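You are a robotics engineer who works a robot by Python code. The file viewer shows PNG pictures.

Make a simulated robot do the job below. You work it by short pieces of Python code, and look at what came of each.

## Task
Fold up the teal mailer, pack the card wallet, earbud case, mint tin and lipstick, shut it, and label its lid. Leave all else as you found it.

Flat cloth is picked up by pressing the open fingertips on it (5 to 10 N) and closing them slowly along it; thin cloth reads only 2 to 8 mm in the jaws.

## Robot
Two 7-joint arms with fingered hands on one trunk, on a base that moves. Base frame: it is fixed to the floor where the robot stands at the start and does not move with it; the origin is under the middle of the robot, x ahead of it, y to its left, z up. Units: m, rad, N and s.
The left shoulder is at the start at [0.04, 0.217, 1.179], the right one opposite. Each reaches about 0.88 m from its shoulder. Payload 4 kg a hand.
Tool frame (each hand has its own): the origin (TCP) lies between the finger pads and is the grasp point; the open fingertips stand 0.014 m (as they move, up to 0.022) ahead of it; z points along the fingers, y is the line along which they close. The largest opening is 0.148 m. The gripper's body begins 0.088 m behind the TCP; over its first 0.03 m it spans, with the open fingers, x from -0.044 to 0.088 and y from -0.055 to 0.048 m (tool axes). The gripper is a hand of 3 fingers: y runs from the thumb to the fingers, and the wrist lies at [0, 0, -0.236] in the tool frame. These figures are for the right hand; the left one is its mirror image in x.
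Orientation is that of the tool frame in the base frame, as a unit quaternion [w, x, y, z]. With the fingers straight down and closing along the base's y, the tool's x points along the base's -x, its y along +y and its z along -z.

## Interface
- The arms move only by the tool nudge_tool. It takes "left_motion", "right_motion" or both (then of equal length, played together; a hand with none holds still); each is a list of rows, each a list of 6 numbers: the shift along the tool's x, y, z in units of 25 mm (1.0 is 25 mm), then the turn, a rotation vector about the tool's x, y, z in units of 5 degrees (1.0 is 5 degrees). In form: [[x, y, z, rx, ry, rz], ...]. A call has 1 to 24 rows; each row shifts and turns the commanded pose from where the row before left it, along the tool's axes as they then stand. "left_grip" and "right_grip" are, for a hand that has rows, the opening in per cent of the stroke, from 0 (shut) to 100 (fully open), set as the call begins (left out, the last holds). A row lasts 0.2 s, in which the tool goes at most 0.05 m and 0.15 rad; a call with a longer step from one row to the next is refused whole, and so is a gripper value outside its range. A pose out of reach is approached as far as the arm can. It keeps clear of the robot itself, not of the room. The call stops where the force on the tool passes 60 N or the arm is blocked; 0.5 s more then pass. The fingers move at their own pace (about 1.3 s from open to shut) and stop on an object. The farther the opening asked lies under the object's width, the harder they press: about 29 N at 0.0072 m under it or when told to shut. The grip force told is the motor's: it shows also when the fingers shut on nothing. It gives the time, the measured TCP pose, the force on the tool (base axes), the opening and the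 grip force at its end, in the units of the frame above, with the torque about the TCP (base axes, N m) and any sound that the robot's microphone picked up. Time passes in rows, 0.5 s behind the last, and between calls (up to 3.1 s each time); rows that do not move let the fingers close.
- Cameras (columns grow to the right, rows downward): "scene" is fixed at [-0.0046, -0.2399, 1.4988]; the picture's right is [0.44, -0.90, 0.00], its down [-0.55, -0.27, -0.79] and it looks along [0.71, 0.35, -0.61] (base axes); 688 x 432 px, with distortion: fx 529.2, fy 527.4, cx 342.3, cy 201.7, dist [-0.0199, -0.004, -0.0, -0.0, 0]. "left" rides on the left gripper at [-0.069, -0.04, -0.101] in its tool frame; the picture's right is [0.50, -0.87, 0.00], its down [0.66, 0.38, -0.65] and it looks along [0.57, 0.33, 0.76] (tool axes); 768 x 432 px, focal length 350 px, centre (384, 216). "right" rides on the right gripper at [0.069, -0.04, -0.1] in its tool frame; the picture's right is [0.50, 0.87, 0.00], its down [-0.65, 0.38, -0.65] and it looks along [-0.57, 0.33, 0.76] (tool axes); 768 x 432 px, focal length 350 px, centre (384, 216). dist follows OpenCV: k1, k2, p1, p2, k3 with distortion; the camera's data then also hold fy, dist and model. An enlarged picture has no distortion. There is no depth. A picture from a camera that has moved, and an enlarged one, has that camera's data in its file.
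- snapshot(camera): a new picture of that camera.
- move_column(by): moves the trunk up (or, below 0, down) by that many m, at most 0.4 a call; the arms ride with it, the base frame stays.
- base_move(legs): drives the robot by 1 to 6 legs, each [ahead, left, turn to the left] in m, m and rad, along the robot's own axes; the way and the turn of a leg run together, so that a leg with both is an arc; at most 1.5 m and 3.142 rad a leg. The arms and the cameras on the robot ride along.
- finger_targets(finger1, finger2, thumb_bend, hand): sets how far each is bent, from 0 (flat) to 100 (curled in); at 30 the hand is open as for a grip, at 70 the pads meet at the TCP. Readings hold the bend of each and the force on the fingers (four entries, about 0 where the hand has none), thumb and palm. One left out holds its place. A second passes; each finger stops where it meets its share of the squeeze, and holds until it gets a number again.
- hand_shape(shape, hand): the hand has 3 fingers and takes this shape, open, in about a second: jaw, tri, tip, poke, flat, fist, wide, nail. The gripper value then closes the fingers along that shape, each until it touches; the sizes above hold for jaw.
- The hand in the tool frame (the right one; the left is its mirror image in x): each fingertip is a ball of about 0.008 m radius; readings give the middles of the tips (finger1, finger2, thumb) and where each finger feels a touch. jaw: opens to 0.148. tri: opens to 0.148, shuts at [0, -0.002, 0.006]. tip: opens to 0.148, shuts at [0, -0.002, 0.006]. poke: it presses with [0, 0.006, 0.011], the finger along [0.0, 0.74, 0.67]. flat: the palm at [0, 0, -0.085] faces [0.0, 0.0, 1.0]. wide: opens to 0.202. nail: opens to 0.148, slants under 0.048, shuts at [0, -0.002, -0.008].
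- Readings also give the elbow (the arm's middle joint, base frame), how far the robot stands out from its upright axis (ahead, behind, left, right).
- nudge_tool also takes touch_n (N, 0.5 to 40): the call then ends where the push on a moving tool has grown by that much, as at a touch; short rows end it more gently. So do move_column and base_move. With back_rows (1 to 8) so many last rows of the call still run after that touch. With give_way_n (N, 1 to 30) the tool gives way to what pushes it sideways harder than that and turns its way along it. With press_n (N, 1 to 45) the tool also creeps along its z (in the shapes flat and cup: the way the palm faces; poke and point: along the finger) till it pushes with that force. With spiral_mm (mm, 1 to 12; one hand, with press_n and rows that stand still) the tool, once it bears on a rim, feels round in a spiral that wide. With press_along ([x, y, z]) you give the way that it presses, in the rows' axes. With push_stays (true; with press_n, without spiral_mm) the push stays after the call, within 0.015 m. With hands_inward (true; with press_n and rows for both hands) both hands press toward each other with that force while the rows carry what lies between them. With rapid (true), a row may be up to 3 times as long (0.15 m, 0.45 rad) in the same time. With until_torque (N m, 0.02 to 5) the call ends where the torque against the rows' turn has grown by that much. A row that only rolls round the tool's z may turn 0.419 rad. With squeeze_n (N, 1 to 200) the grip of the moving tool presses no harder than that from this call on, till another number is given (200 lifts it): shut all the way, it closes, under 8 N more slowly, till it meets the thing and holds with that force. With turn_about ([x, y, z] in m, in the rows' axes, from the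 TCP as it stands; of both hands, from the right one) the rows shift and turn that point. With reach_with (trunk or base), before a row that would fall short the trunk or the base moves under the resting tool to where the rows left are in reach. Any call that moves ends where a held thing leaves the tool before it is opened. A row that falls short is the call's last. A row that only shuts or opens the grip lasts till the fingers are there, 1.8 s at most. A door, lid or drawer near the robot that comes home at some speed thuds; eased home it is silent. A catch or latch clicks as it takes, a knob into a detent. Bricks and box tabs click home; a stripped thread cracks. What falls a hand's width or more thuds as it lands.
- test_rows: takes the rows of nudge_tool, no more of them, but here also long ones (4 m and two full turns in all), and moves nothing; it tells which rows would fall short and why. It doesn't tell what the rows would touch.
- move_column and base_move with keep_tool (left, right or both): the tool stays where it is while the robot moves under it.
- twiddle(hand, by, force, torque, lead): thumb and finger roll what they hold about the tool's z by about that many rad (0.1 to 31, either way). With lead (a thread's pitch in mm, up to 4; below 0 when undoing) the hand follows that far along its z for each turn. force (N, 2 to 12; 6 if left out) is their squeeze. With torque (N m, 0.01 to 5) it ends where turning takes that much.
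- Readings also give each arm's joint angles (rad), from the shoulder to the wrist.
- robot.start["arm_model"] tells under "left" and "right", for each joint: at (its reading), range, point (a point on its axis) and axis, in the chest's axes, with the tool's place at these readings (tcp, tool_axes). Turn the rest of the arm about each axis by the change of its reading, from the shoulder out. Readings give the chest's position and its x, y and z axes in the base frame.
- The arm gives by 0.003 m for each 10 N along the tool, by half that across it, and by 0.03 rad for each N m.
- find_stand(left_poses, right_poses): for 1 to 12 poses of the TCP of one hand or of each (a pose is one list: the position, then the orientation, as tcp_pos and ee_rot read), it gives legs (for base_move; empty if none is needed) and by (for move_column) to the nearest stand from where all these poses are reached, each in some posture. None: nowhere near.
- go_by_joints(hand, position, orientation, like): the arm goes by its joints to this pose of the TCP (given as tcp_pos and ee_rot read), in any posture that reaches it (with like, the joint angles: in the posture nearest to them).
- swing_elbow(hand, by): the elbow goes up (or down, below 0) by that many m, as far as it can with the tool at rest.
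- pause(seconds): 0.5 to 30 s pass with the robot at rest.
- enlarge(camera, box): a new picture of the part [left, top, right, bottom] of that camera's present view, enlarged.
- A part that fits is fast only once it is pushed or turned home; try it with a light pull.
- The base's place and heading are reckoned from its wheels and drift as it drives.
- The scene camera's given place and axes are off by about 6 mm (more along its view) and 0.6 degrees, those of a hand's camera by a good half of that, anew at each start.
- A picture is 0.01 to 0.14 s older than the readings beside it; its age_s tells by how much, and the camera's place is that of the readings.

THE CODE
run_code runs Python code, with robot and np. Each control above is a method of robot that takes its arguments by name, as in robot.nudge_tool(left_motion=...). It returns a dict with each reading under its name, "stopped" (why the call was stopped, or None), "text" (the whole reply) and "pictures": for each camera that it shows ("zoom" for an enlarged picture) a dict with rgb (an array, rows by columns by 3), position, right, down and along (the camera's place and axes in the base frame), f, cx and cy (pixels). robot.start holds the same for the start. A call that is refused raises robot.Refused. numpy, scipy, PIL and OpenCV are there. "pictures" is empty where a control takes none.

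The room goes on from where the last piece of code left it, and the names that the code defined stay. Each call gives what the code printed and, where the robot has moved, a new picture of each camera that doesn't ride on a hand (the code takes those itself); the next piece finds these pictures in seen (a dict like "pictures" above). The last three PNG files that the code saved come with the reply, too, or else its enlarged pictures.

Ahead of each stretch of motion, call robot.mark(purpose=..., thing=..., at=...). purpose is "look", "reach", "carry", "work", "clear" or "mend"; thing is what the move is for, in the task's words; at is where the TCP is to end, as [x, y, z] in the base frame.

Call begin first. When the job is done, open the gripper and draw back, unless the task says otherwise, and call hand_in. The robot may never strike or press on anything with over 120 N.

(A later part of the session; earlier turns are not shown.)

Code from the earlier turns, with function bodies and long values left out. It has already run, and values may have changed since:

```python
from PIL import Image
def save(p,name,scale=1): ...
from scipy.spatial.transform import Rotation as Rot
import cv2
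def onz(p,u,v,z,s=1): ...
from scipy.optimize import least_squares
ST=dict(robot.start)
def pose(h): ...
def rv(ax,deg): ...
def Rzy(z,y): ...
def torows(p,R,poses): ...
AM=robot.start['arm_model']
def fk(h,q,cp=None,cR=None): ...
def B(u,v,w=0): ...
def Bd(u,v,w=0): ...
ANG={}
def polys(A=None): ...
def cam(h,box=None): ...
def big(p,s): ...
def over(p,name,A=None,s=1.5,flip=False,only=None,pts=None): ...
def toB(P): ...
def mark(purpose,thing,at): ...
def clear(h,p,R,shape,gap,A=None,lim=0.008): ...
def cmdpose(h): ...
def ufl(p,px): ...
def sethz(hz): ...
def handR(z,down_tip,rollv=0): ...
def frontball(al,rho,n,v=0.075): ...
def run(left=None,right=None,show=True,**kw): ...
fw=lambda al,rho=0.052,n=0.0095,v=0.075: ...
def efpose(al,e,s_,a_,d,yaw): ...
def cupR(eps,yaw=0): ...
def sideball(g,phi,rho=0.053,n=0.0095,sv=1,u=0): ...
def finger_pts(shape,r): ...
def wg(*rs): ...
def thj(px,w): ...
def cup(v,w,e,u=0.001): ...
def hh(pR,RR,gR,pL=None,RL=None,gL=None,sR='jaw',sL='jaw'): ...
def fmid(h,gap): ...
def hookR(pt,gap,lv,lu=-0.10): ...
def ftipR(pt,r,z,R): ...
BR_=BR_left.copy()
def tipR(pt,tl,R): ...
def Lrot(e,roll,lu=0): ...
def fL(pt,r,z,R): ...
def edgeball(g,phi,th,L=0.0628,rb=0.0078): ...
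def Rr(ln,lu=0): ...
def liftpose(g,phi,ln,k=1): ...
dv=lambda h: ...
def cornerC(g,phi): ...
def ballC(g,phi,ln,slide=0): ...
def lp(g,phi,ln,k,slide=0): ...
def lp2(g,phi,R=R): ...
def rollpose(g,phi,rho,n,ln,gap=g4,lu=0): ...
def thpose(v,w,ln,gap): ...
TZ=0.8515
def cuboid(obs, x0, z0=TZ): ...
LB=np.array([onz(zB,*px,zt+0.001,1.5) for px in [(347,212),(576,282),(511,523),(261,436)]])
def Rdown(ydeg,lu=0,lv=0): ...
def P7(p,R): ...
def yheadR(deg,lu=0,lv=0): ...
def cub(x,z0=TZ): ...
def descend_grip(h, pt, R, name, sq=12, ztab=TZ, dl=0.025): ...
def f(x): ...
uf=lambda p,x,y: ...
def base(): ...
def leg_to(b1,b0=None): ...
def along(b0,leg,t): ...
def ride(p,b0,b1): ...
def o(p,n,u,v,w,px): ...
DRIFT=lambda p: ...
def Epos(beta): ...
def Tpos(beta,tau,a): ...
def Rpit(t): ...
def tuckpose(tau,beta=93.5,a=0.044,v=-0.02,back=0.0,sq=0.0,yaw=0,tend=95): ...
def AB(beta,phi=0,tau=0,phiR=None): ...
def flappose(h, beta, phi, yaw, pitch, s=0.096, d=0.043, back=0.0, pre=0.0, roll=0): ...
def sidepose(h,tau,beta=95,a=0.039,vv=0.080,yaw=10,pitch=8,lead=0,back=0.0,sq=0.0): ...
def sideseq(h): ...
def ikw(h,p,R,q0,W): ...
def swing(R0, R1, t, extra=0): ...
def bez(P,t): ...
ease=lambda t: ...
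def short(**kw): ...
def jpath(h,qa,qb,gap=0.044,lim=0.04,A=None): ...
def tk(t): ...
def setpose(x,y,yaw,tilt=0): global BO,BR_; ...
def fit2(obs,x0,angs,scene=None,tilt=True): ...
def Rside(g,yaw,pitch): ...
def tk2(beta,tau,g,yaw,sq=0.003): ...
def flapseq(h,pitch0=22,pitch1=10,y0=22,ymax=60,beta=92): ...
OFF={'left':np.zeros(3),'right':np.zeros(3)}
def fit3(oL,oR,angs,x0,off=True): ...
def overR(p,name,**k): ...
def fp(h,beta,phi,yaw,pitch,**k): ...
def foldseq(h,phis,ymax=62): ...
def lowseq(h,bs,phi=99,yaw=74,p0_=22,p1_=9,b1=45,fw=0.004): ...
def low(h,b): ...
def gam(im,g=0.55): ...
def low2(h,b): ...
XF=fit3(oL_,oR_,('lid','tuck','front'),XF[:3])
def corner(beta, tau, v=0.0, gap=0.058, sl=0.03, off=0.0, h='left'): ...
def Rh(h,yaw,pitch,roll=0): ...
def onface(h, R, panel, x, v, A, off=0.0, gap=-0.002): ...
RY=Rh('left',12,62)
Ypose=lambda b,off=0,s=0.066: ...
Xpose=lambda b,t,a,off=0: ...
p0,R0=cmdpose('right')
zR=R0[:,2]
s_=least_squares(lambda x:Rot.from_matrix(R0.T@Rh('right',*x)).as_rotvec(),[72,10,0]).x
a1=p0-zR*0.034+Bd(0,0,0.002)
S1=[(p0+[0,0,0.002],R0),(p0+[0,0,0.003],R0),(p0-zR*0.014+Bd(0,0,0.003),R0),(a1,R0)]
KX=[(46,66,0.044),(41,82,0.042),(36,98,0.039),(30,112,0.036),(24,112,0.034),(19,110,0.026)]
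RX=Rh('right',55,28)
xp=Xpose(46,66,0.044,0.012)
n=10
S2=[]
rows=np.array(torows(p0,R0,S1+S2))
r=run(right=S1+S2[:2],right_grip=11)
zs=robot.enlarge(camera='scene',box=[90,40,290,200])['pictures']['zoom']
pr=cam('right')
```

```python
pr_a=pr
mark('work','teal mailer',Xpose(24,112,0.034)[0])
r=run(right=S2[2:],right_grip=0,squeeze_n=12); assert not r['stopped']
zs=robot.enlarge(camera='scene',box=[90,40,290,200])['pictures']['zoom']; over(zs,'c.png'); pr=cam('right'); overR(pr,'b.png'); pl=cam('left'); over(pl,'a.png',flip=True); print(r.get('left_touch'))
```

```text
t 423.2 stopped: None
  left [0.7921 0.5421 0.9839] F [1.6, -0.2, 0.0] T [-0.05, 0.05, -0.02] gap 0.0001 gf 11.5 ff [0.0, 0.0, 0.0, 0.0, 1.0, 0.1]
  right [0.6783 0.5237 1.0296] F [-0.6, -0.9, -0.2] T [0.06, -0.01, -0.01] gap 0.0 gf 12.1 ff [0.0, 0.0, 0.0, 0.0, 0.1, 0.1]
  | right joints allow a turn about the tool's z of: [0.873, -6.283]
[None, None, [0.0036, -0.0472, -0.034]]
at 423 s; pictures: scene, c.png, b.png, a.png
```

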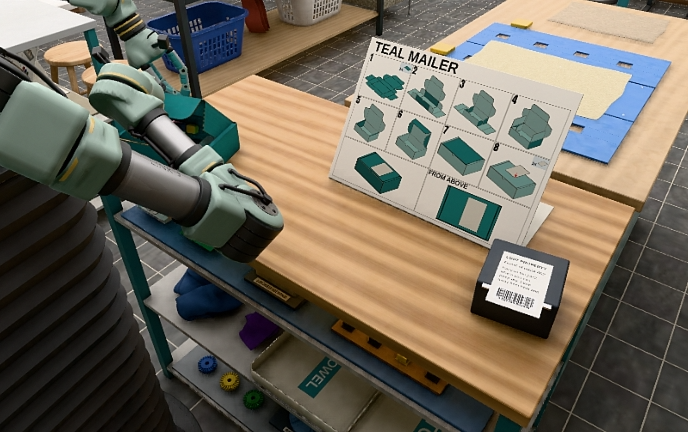

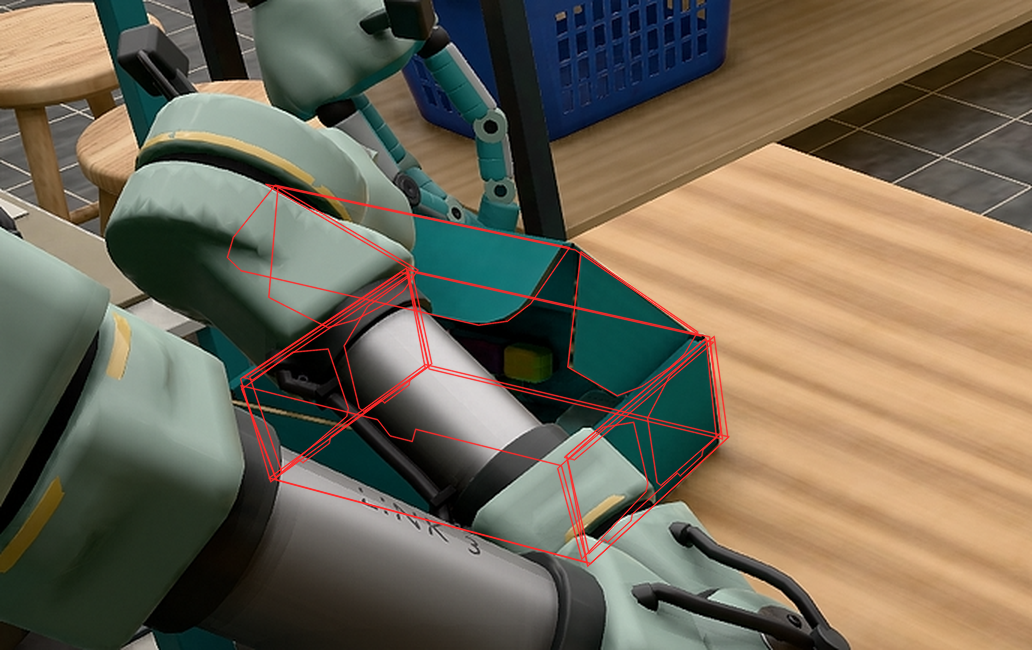

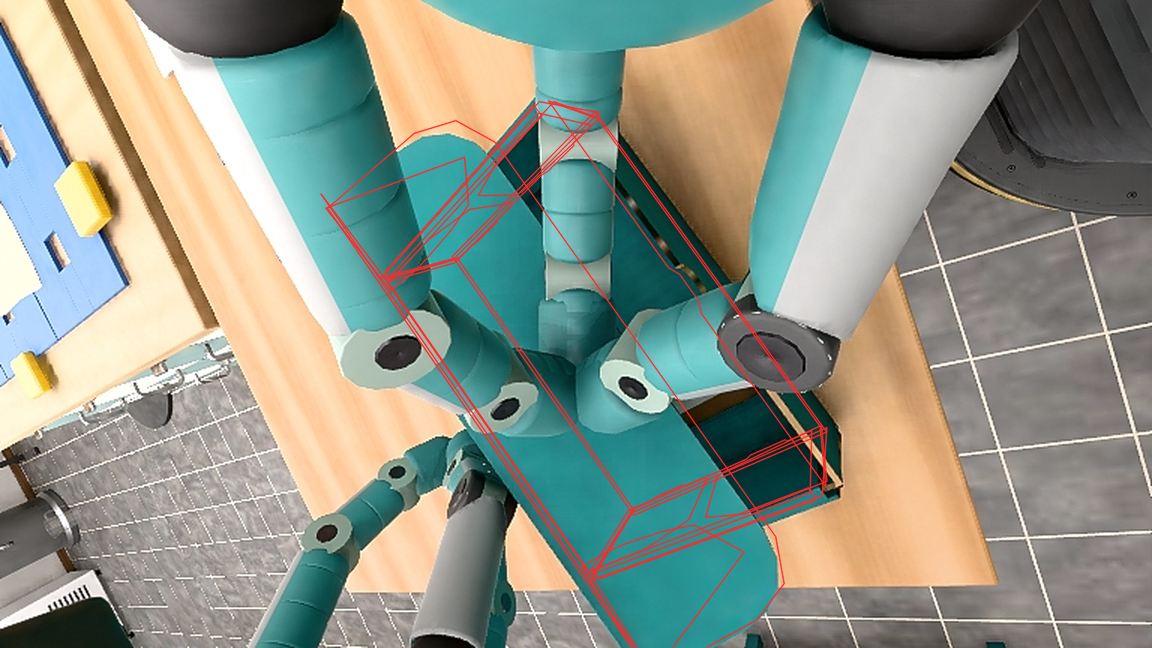

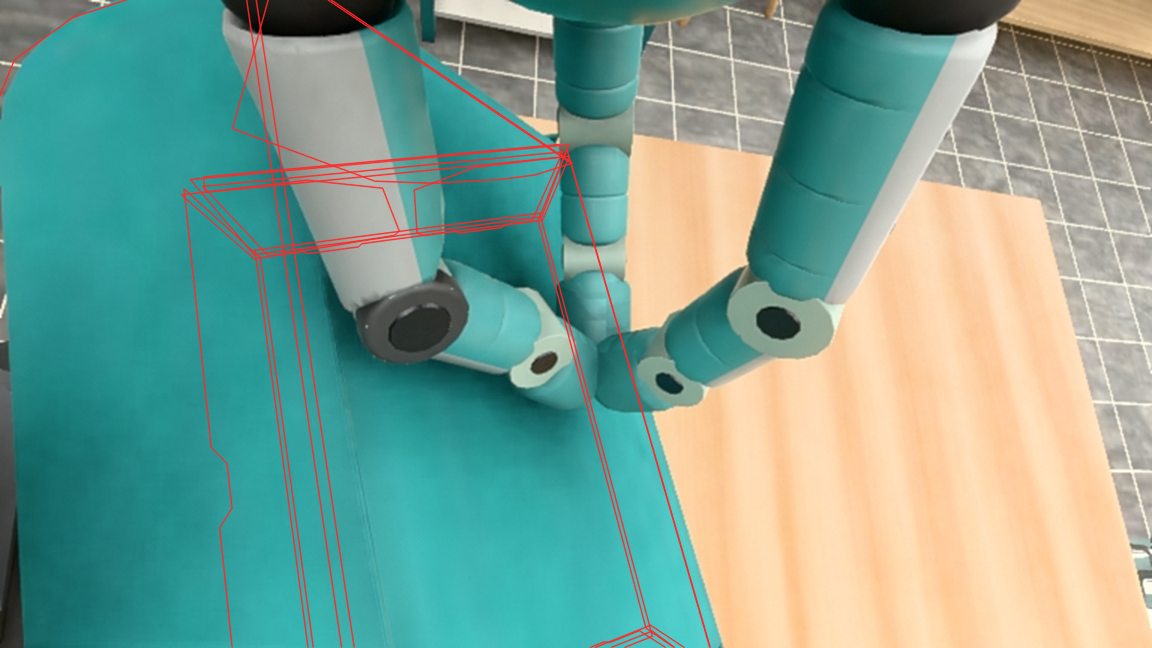

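```python
oR_=[o(pr_a,'oR',-0.07,-0.1068,-0.003,(746,227)),o(pr_a,'oR',0.07,-0.1727,-0.003,(519,452)),o(pr_a,'lid',0.2698,-0.0971,-0.0015,(522,606)),o(pr_a,'oL',-0.07,0.1068,-0.003,(1071,550)),o(pr_a,'front',-0.1329,0.0123,-0.0015,(955,523)),o(pr,'oL',-0.07,0.1727,-0.003,(841,496)),o(pr,'tuck',0.3281,0.0736,-0.0015,(770,527))]
XF=fit3([],oR_,('lid','tuck'),XF[:3],off=False)
BT_=180-ANG['back']-ANG['lid']; TT=ANG['tuck']; print(toB(cmdpose('left')[0]),toB(Ypose(BT_)[0]))
overR(pr,'b.png')
KX=[(BT_,TT,0.044),(43.5,74,0.043),(41.5,82,0.042),(39.5,90,0.041),(37.5,97,0.040),(35.5,103,0.039),(33.5,108,0.038),(31.5,112,0.037),(30,113,0.036)]
dY=cmdpose('left')[0]-Ypose(BT_)[0]; print(BR_.T@dY)
```

```text
[ 0.7565  0.5344  4.1169 -0.     -0.     -0.    ] {'lid': np.float64(44.4), 'tuck': np.float64(77.3)} beta 46.6 [ 5.  0.  6.  3.  1. -3. -2. -5. -5. -2.  5. -1. -3.  3.]
[0.0374 0.0052 0.1275] [0.0348 0.0068 0.1276]
[ 0.0026 -0.0016 -0.0002]
at 423 s; pictures: scene, b.png
```

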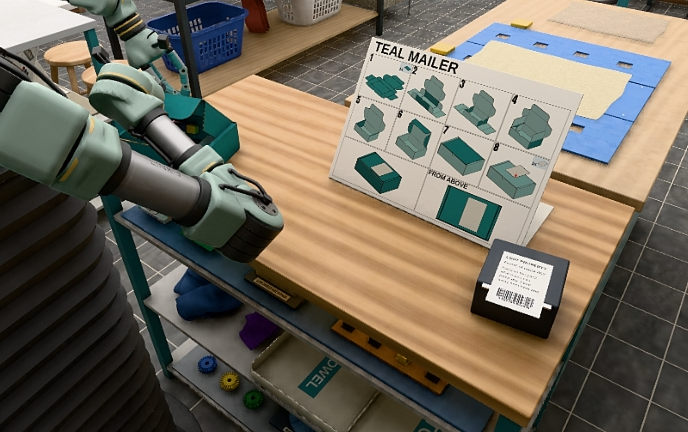

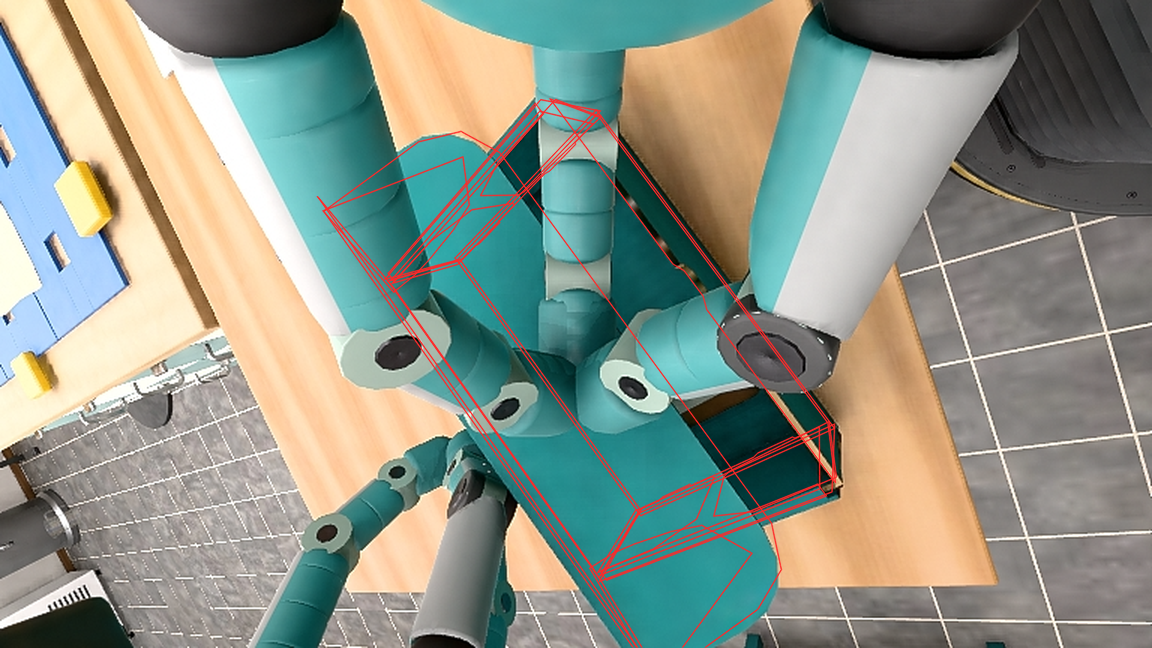

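```python
KX=[(BT_,62,0.044),(BT_,70,0.044),(45,77,0.043),(43,84,0.042),(41,91,0.041),(39,97,0.040),(37,103,0.039),(35,108,0.038),(33,111,0.037),(31,113,0.036)]
SX=[Xpose(*k) for k in KX]; SY=[(Ypose(k[0])[0]+dY*np.clip((k[0]-36)/(BT_-36),0,1),RY) for k in KX]
print(short(right_motion=torows(*cmdpose('right'),SX),left_motion=torows(*cmdpose('left'),SY)))
r=run(right=SX,left=SY,touch_n=14); print(r.get('left_touch'),r.get('right_touch'))
A=AB(31,86,113); zs=robot.enlarge(camera='scene',box=[90,40,290,200])['pictures']['zoom']; over(zs,'c.png',A=A); pr=cam('right'); overR(pr,'b.png',A=A); pl=cam('left'); over(pl,'a.png',A=A,flip=True)
```

```text
ok
t 426.6 stopped: None
  left [0.7773 0.5413 0.9707] F [3.3, -1.2, 1.8] T [-0.03, -0.03, -0.02] gap 0.0001 gf 11.7 ff [0.0, 0.1, 0.0, 0.1, 0.0, 0.0]
  right [0.6863 0.5227 0.959 ] F [-3.4, 0.0, 1.1] T [0.02, 0.0, -0.02] gap 0.0 gf 12.5 ff [0.1, 0.0, 0.0, 0.0, 0.1, 0.0]
  | left joints allow a turn about the tool's z of: [4.887, -1.222]
  | right joints allow a turn about the tool's z of: [1.047, -6.283]
None None
at 427 s; pictures: scene, c.png, b.png, a.png
```

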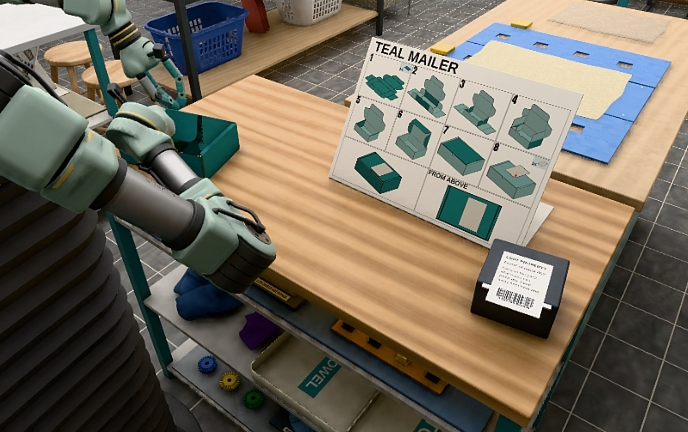

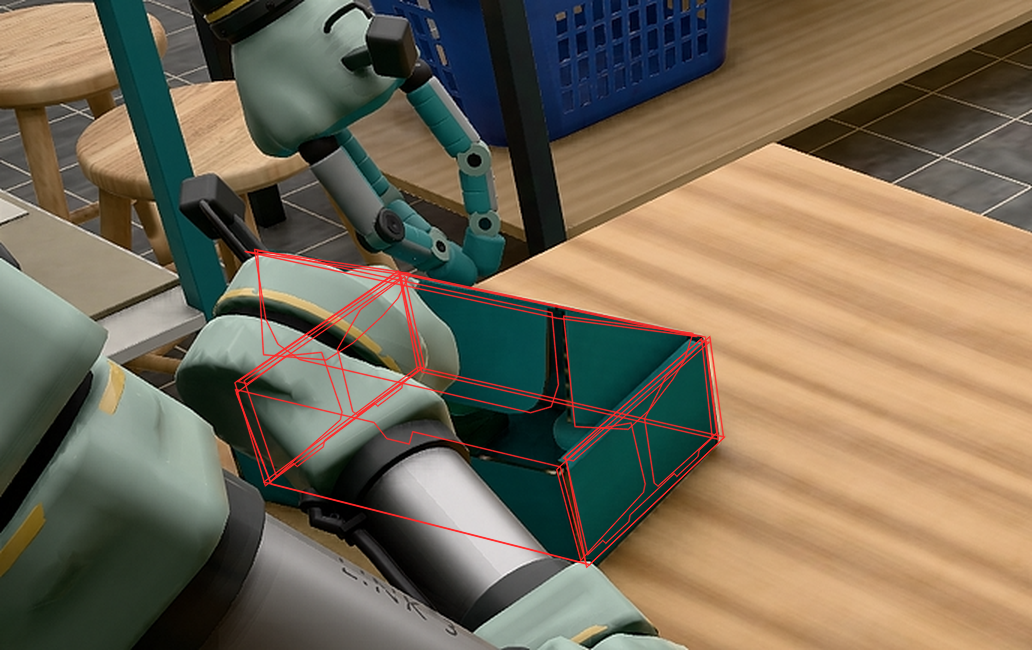

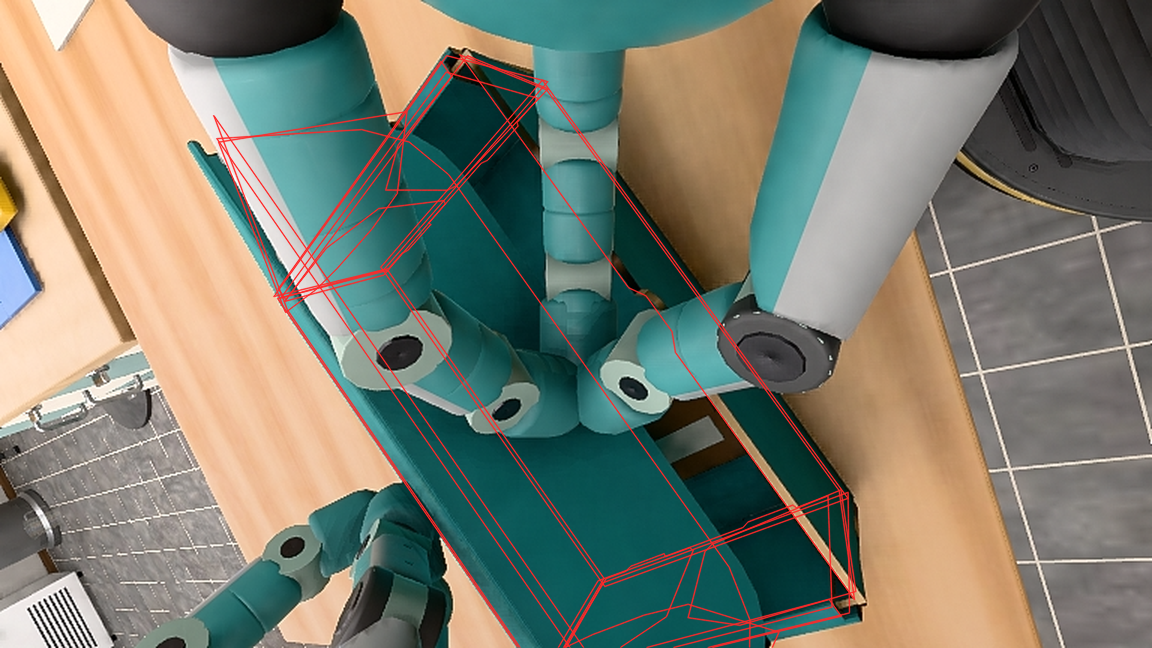

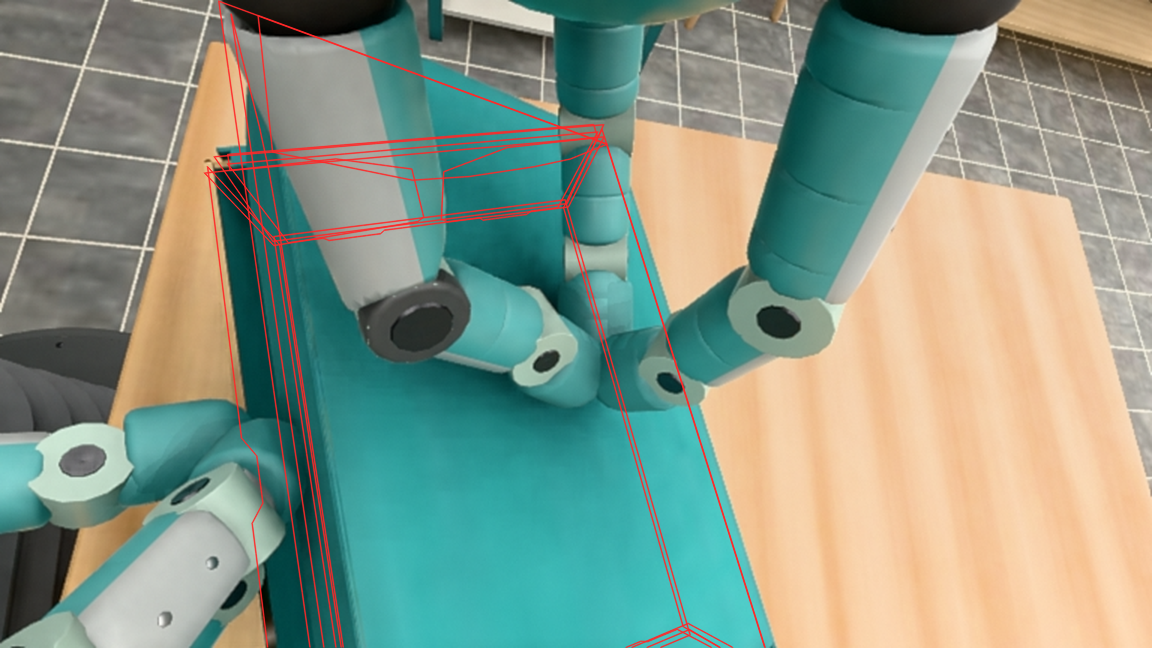

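```python
KX=[(28.5,113,0.035),(26,112,0.034),(23.5,111,0.0325),(21,109,0.029),(18.5,107,0.0245)]
SX=[Xpose(*k) for k in KX]; SY=[Ypose(k[0]) for k in KX]
print([toB(x[0]) for x in SX])
r=run(right=SX,left=SY,touch_n=14)
A=AB(18.5,86,107); zs=robot.enlarge(camera='scene',box=[130,80,260,185])['pictures']['zoom']; Image.fromarray(gam(big(zs,1.5),0.7)).save('c.png'); pr=cam('right'); overR(pr,'b.png',A=A,only=('tuck','front')); pl=cam('left'); over(pl,'a.png',A=A,flip=True,only=('tuck','front'))
```

```text
[array([-0.0714, -0.0062,  0.0988]), array([-0.0733, -0.0062,  0.0941]), array([-0.0749, -0.0062,  0.0899]), array([-0.0768, -0.0062,  0.0878]), array([-0.0785, -0.0062,  0.0867])]
t 428.2 stopped: None
  left [0.7684 0.5405 0.9559] F [4.1, -0.4, 4.6] T [-0.04, -0.02, 0.02] gap 0.0001 gf 11.8 ff [0.0, 0.1, 0.0, 0.0, 0.1, 0.0]
  right [0.6788 0.5226 0.9411] F [-2.7, -1.0, -1.4] T [-0.01, 0.01, 0.02] gap 0.0 gf 12.1 ff [0.0, 0.0, 0.1, 0.0, 0.1, 0.0]
  | left joints allow a turn about the tool's z of: [4.887, -1.222]
  | right joints allow a turn about the tool's z of: [1.222, -6.283]
at 428 s; pictures: scene, c.png, b.png, a.png
```

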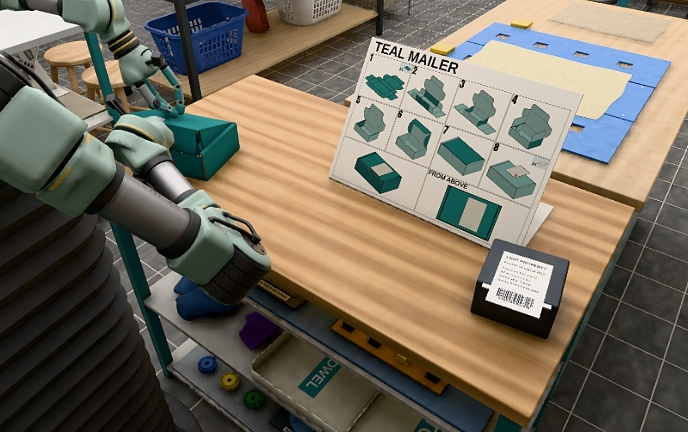

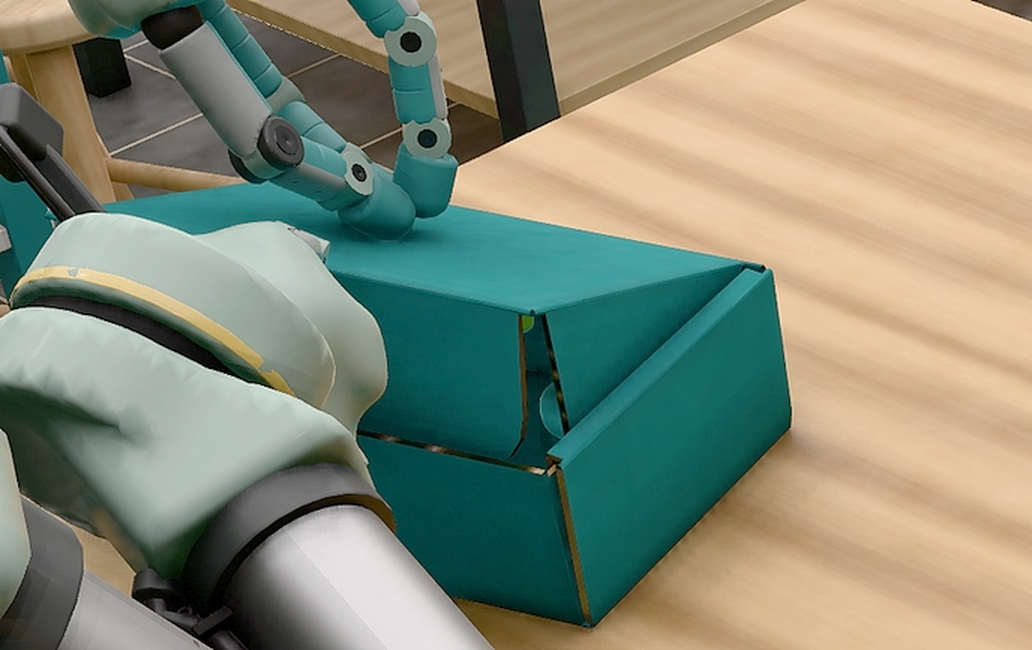

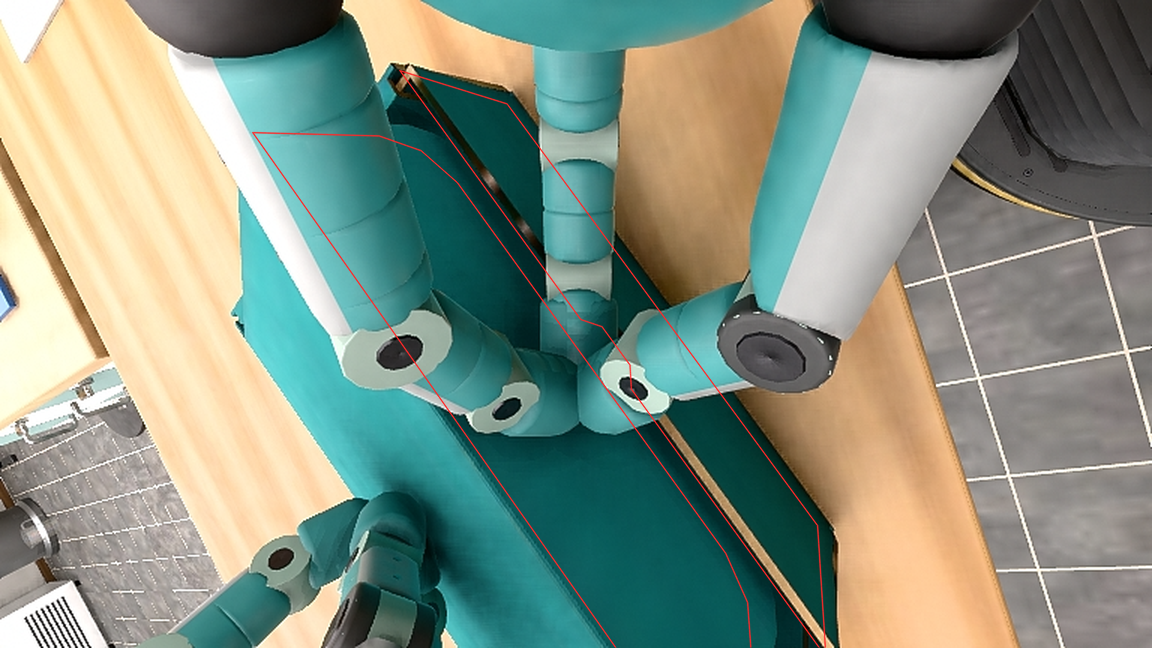

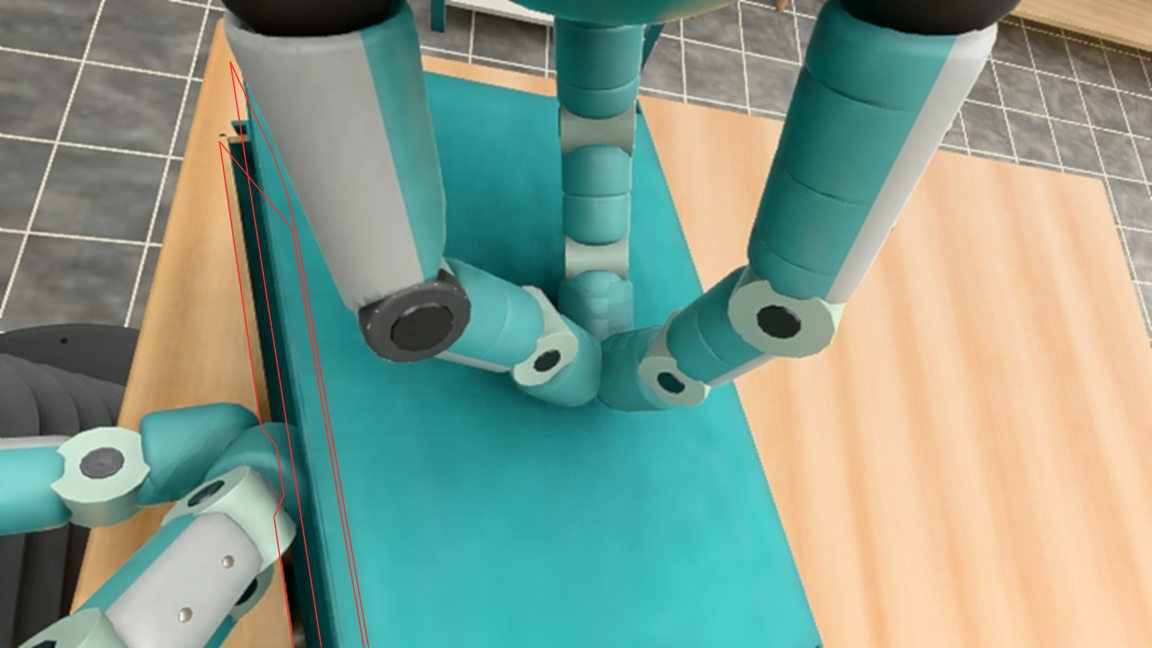

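```python
pS=cam('scene'); save(pS,'s.png',1.6)
pL=cam('left'); over(pL,'l.png',flip=True,A=AB(18.5,90,107))
pR=cam('right'); overR(pR,'r.png',A=AB(18.5,90,107))
print(pose('left')[0],pose('right')[0],toB(pose('left')[0]),toB(pose('right')[0]))
print(ST.keys())
```

```text
[0.7684 0.5405 0.9559] [0.6788 0.5226 0.9411] [0.0123 0.0052 0.1014] [-0.0784 -0.0062  0.0866]
dict_keys(['stopped', 'text', 't', 'left_tcp_pos', 'left_ee_rot', 'left_contact_force', 'left_wrist_torque', 'left_finger_gap', 'left_finger_force', 'left_shape', 'left_bend', 'left_finger forces', 'left_fingertips', 'left_joint angles', 'left_elbow', 'right_tcp_pos', 'right_ee_rot', 'right_contact_force', 'right_wrist_torque', 'right_finger_gap', 'right_finger_force', 'right_shape', 'right_bend', 'right_finger forces', 'right_fingertips', 'right_joint angles', 'right_elbow', 'trunk travel left (down, up)', 'robot x, y, heading', 'stands out', 'chest position', 'chest axes', 'pictures', 'arm_model', "left joints allow a turn about the tool's z of", "right joints allow a turn about the tool's z of", 'right_touch', 'stopped in row 10 (right hand)', 'left_mean force', 'right_mean force', 'right_still pressing with', 'left_touch', 'stopped in row 9 (left hand)', 'stopped in row 13 (left hand)', 'stopped in row 6 (left hand)', 'stopped in row 14 (right hand)', 'heard', 'stopped in row 1 (left hand)', 'stopped in row 5 (right hand)', 'left_still pressing with', 'stopped in row 7 (right hand)', 'stopped in row 4 (right hand)', 'stopped in row 9 (right hand)', 'stopped in row 8 (right hand)', 'stopped in row 3 (right hand)', 'taken', 'stopped in row 4 (left hand)'])
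at 428 s; pictures: s.png, l.png, r.png
```

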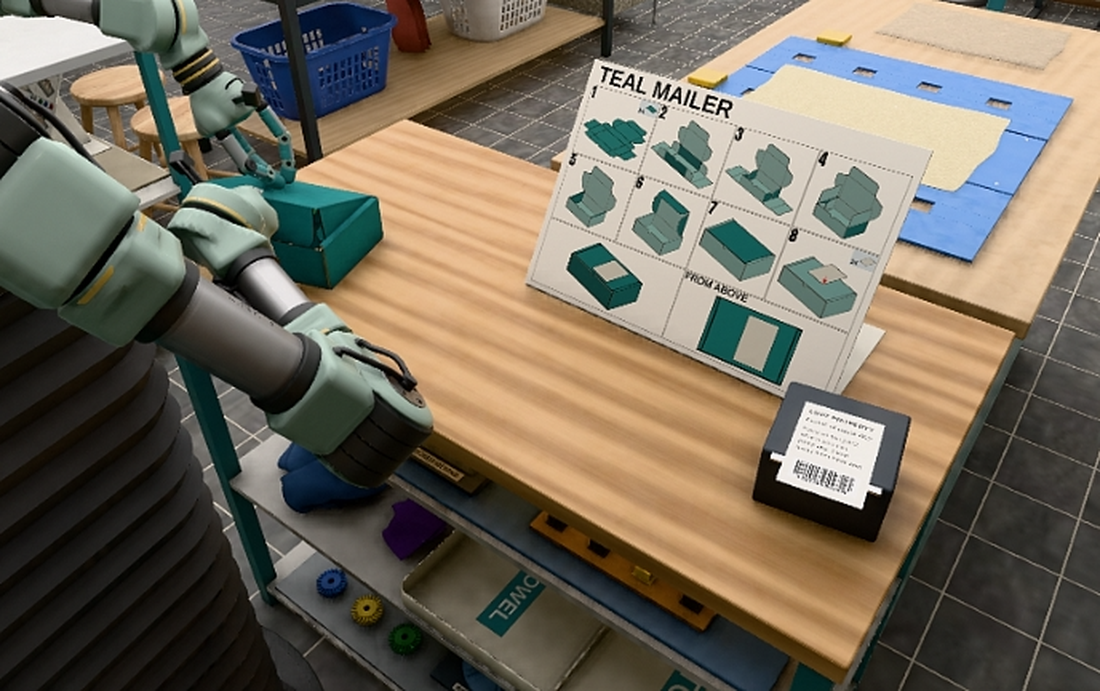

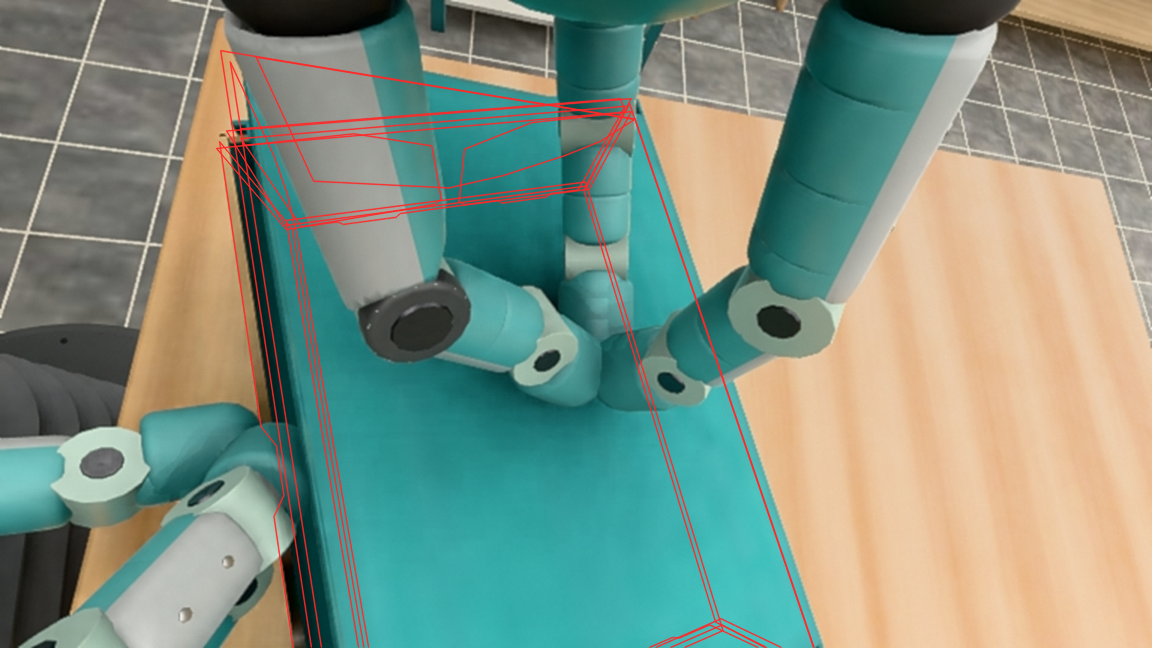

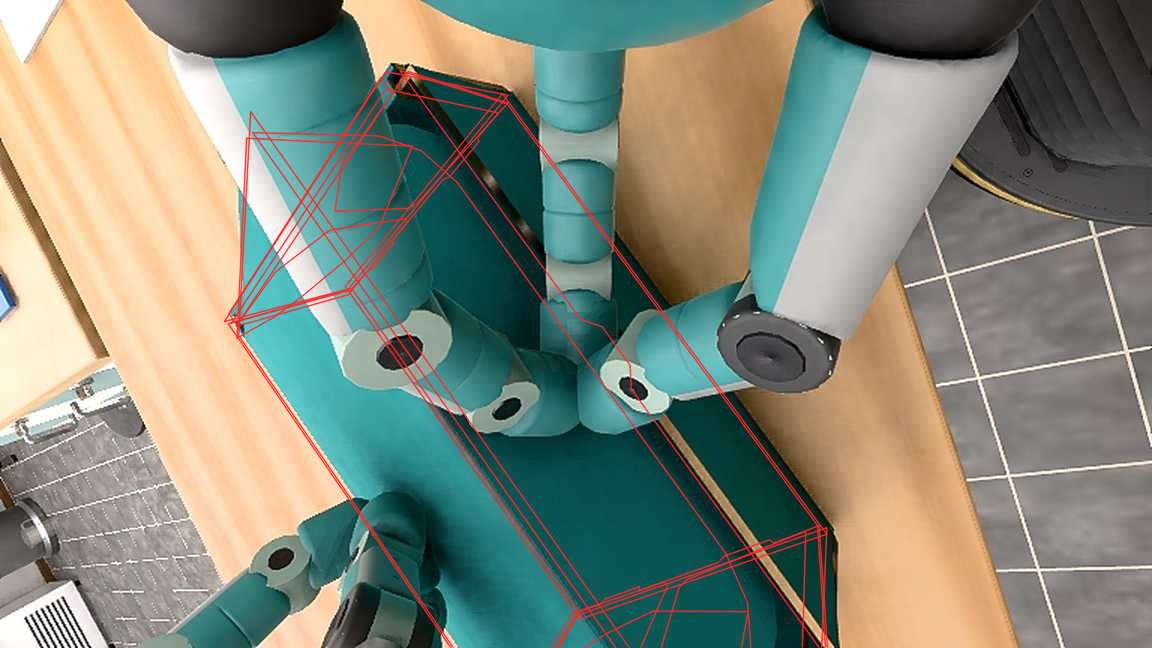

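```python
z1=cam('scene',[420,150,560,250]); save(z1,'z1.png',1.6)
z2=cam('scene',[455,230,585,345]); save(z2,'z2.png',1.6)
z3=cam('scene',[335,120,480,215]); save(z3,'z3.png',1.6)
print(z1['rgb'].shape,z2['rgb'].shape)
print(LB, OFF)
```

```text
(433, 688, 3) (433, 688, 3)
[[ 0.6569 -0.1913  0.9246]
 [ 0.6557 -0.2686  0.9246]
 [ 0.5392 -0.2656  0.9246]
 [ 0.541  -0.1885  0.9246]] {'left': array([0., 0., 0.]), 'right': array([-0.0022, -0.0033,  0.0008])}
at 428 s; pictures: z1.png, z2.png, z3.png
```

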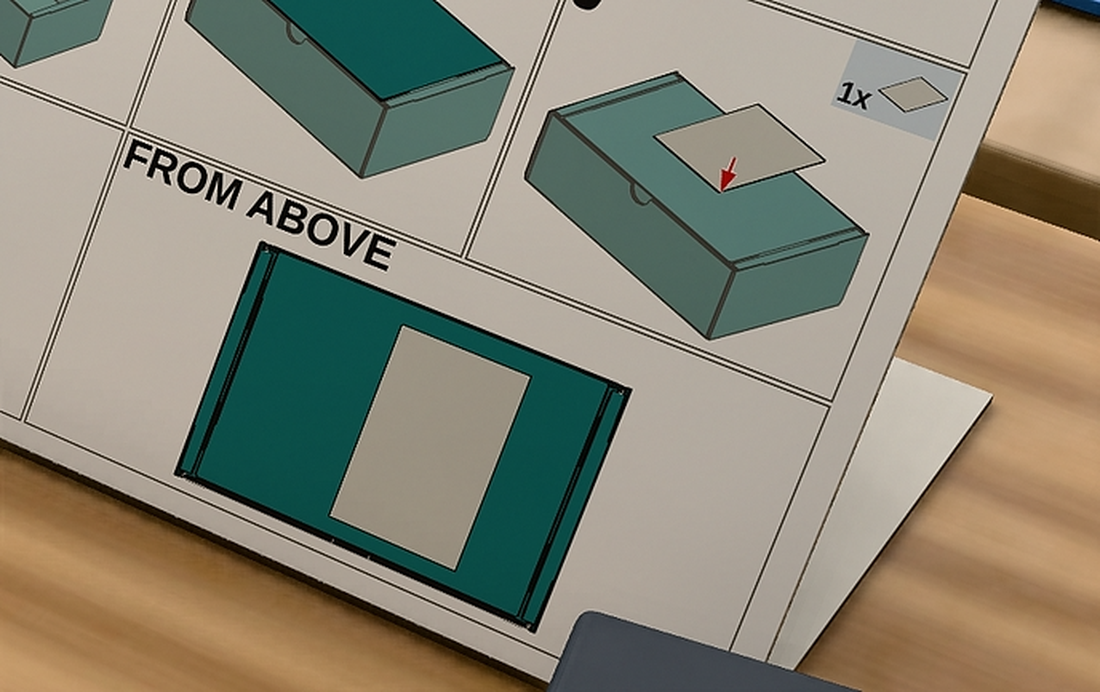

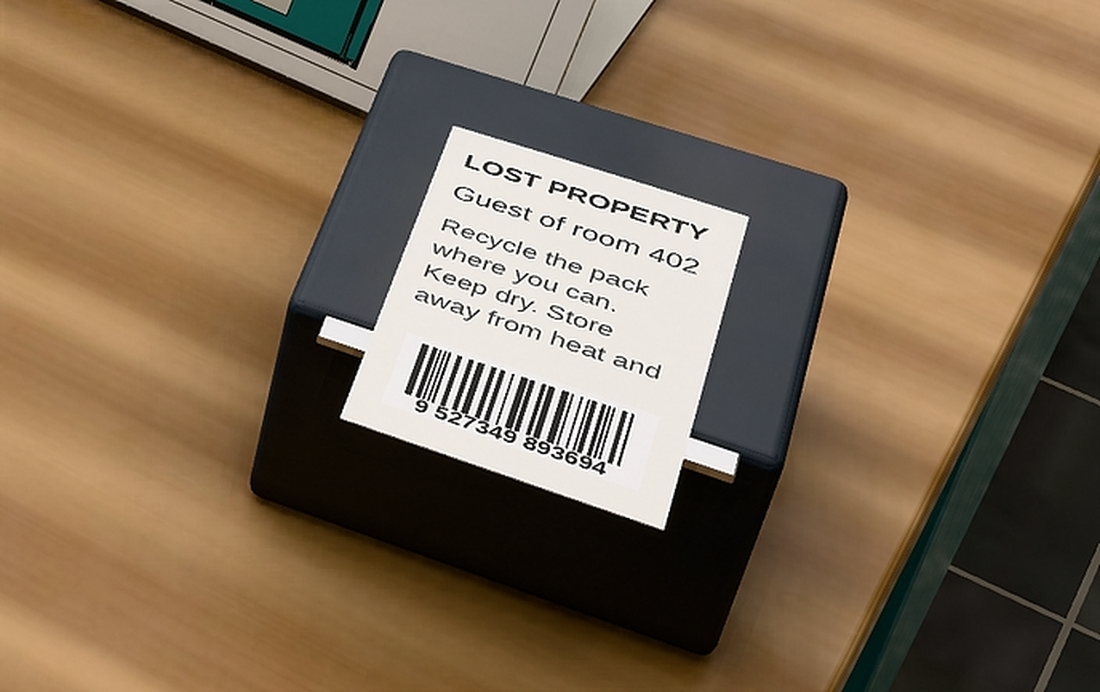

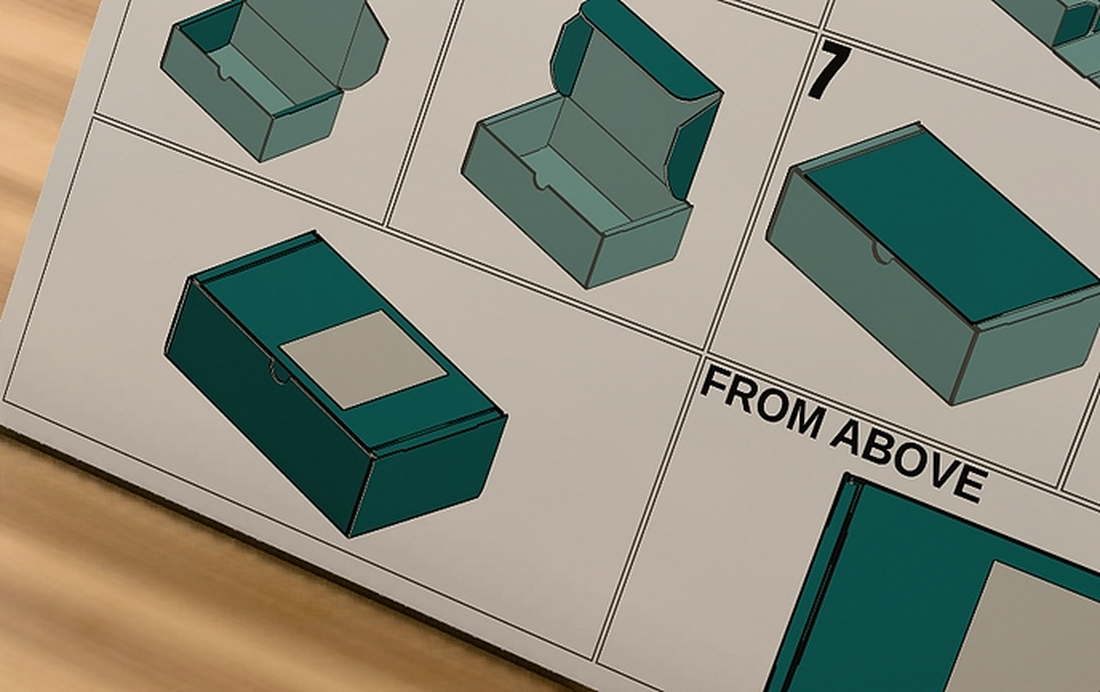

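```python
src=np.array([[262,240],[633,389],[535,633],[174,473]],'float32')
W_,D_=0.2205,0.1395
dst=np.array([[D_/2,W_/2],[D_/2,-W_/2],[-D_/2,-W_/2],[-D_/2,W_/2]],'float32')
Hh=cv2.getPerspectiveTransform(src,dst)
lab=np.array([[401,325],[530,377],[456,570],[330,516]],'float32')
Lq=cv2.perspectiveTransform(lab[None],Hh)[0]; print(Lq,Lq.mean(0), np.linalg.norm(Lq-np.roll(Lq,1,0),axis=1))
print({k:(np.array(v).min(0),np.array(v).max(0)) for k,v in {n:toB(P) for n,P in polys(AB(0,90,90)).items()}.items()})
print(robot.start['text'][:3000] if 'text' in robot.start else robot.start.keys())
```

```text
[[ 0.0551  0.0189]
 [ 0.0553 -0.0572]
 [-0.0558 -0.0584]
 [-0.0565  0.0173]] [-0.0005 -0.0199] [0.1116 0.0761 0.1111 0.0758]
{'floor': (array([-0.069 , -0.1068,  0.    ]), array([0.069 , 0.1068, 0.    ])), 'front': (array([-0.0729, -0.1032, -0.0014]), array([-0.0675,  0.1032,  0.0623])), 'back': (array([ 0.0675, -0.1032, -0.0015]), array([0.0686, 0.1032, 0.0644])), 'lid': (array([-0.0648, -0.0971,  0.0629]), array([0.0701, 0.0971, 0.0629])), 'tuck': (array([-0.0633, -0.0925,  0.0062]), array([-0.0633,  0.0925,  0.0644])), 'efL': (array([-0.0743,  0.1017,  0.0016]), array([-0.0044,  0.1017,  0.0626])), 'ebL': (array([0.0037, 0.1017, 0.0016]), array([0.0701, 0.1017, 0.0613])), 'dL': (array([-0.0576,  0.0956,  0.0092]), array([0.0681, 0.0956, 0.0644])), 'oL': (array([-0.07  ,  0.1053, -0.0015]), array([0.07  , 0.1053, 0.0644])), 'sL': (array([-0.0664,  0.1007,  0.0629]), array([0.0664, 0.1068, 0.0629])), 'iL': (array([-0.0664,  0.1022, -0.0015]), array([0.0664, 0.1022, 0.0644])), 'efR': (array([-0.0743, -0.1017,  0.0016]), array([-0.0044, -0.1017,  0.0626])), 'ebR': (array([ 0.0037, -0.1017,  0.0016]), array([ 0.0701, -0.1017,  0.0613])), 'dR': (array([-0.0576, -0.0956,  0.0092]),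 array([ 0.0681, -0.0956,  0.0644])), 'oR': (array([-0.07  , -0.1053, -0.0015]), array([ 0.07  , -0.1053,  0.0644])), 'sR': (array([-0.0664, -0.1068,  0.0629]), array([ 0.0664, -0.1007,  0.0629])), 'iR': (array([-0.0664, -0.1022, -0.0015]), array([ 0.0664, -0.1022,  0.0644]))}
t: 0.0
left_tcp_pos: [0.5437, 0.3283, 1.0118]
left_ee_rot: [-0.001, -0.001, 1.0, 0.0]
left_contact_force: [-0.2, -0.7, 0.3]
left_wrist_torque: [0.01, -0.02, 0.0]
left_finger_gap: 0.1482
left_finger_force: 0.0
left_shape: jaw
left_bend: [30.0, 30.0, 30.0]
left_finger forces: [0.0, 0.0, 0.1, 0.0, 0.1, 0.0]
left_fingertips: [[-0.0709, 0.0416, 0.006], [0.0703, 0.0409, 0.0058], [-0.0002, -0.0822, 0.0062]]
left_joint angles: [1.738, 0.85, -1.613, 1.499, -2.152, 2.039, -1.602]
left_elbow: [0.3009, 0.4686, 1.2233]
right_tcp_pos: [0.427, -0.1499, 0.9921]
right_ee_rot: [-0.001, 0.0, 1.0, 0.0]
right_contact_force: [1.4, 0.2, 0.0]
right_wrist_torque: [-0.01, 0.02, 0.0]
right_finger_gap: 0.1478
right_finger_force: 0.1
right_shape: jaw
right_bend: [30.0, 30.0, 30.0]
right_finger forces: [0.1, 0.0, 0.1, 0.0, 0.0, 0.0]
right_fingertips: [[0.0706, 0.0409, 0.0059], [-0.0709, 0.0416, 0.0057], [-0.0002, -0.0814, 0.0064]]
right_joint angles: [1.552, 0.653, -1.368, 2.059, -2.257, 2.173, 2.22]
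right_elbow: [0.3461, -0.414, 1.1807]
trunk travel left (down, up): [-0.35, 0.156]
robot x, y, heading: [0.0021, -0.0009, -0.006]
stands out: [0.638, 0.276, 0.541, 0.483]
chest position: [0.0053, 0.0006, 1.1793]
chest axes: [[1.0, 0.0, -0.0047], [0.0, 1.0, -0.0006], [0.0047, 0.0006, 1.0]]
at 428 s; pictures: none, as the robot has not moved
```

```python
px=[(452,126),(748,217),(665,529),(340,418)]
LB2=np.array([onz(z2,u,v,0.9246,1.6) for u,v in px]); print(LB2, np.linalg.norm(LB2-np.roll(LB2,1,0),axis=1))
print('bar',[onz(z2,u,v,0.923,1.6) for u,v in[(325,317),(318,336),(738,454),(733,474)]])
print('foot',[onz(z2,u,v,TZ,1.6) for u,v in[(252,495),(712,656)]])
print(AM['right']['range']); print(ST['right_joint angles'],ST['right_elbow'],ST['chest position'],ST['trunk travel left (down, up)'])
def Rlab(head,pitch,roll=0):
    h_,p_=np.radians([head,pitch]); z=np.array([np.cos(h_)*np.cos(p_),np.sin(h_)*np.cos(p_),-np.sin(p_)])
    return Rzy(z,np.array([0,0,-1.0]))@rv([0,0,1],roll)
print(Rlab(0,10))
G=(LB2[2]+LB2[3])/2+np.array([0.012,0,0])
q0=np.array(ST['right_joint angles'])
for yaw in(0,-10,-20,-30,-40):
    R=Rlab(-1+yaw,8); q,e=ikw('right',G,R,q0,[0.002]*7); _,_,P=fk('right',q)
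    R2=Rlab(4.1+yaw,22); q2,e2=ikw('right',B(-0.045,-0.02,0.09),R2,q,[0.002]*7); _,_,P2=fk('right',q2)
    print(yaw,q.round(2),round(e,4),P[3].round(2),'|',q2.round(2),round(e2,4),P2[3].round(2))
```

```text
[[ 0.6567 -0.1913  0.9246]
 [ 0.6554 -0.2682  0.9246]
 [ 0.5394 -0.2655  0.9246]
 [ 0.5406 -0.1886  0.9246]] [0.1162 0.077  0.116  0.077 ]
bar [array([ 0.5739, -0.1771,  0.923 ]), array([ 0.5667, -0.1771,  0.923 ]), array([ 0.5723, -0.2778,  0.923 ]), array([ 0.5653, -0.2776,  0.923 ])]
foot [array([ 0.5737, -0.1695,  0.8515]), array([ 0.5725, -0.2884,  0.8515])]
[[-1.15192, 2.96706], [-0.40143, 2.56563], [-2.56563, 2.56563], [0.03491, 2.51327], [-2.86234, 2.86234], [-2.86234, 2.86234], [-3.00197, 3.00197]]
[0.469, 0.525, -1.073, 2.272, 0.454, -1.197, 2.527] [0.4022, 0.1492, 0.9752] [0.2417, 0.542, 1.2605] [-0.431, 0.075]
[[ 0.     -0.1736  0.9848]
 [-1.      0.      0.    ]
 [ 0.     -0.9848 -0.1736]]
0 [-1.12  1.65 -0.2   1.3   1.25  1.27  2.97] 0.0541 [ 0.25 -0.04  1.24] | [-1.12  2.54  0.59  2.4   2.83  0.92  2.06] 0.1745 [0.53 0.1  1.37]
-10 [ 1.08  1.38 -2.54  1.13  1.36  1.48  2.97] 0.0187 [ 0.29 -0.04  1.2 ] | [ 1.52 -0.16 -2.42  2.05  2.6   2.4   1.68] 0.0001 [0.62 0.37 1.22]
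-20 [ 0.18  1.47 -1.34  1.24  1.41  1.15  2.97] 0.0008 [ 0.24 -0.04  1.2 ] | [ 0.31 -0.02 -1.08  1.94  1.64  1.99  0.37] 0.0001 [0.38 0.34 0.92]
-30 [-0.15  0.49  0.93  1.39  1.61 -0.61  2.24] 0.0001 [0.21 0.13 0.95] | [-0.31 -0.37 -0.24  2.05 -0.02 -0.45  2.97] 0.1171 [0.19 0.47 0.93]
-40 [-0.23  0.5   0.76  1.51  0.87 -0.29  2.94] 0.0 [0.19 0.13 0.95] | [-0.33 -0.37 -0.22  2.02 -0.03 -0.35  2.97] 0.1469 [0.19 0.47 0.93]
at 428 s; pictures: none, as the robot has not moved
```

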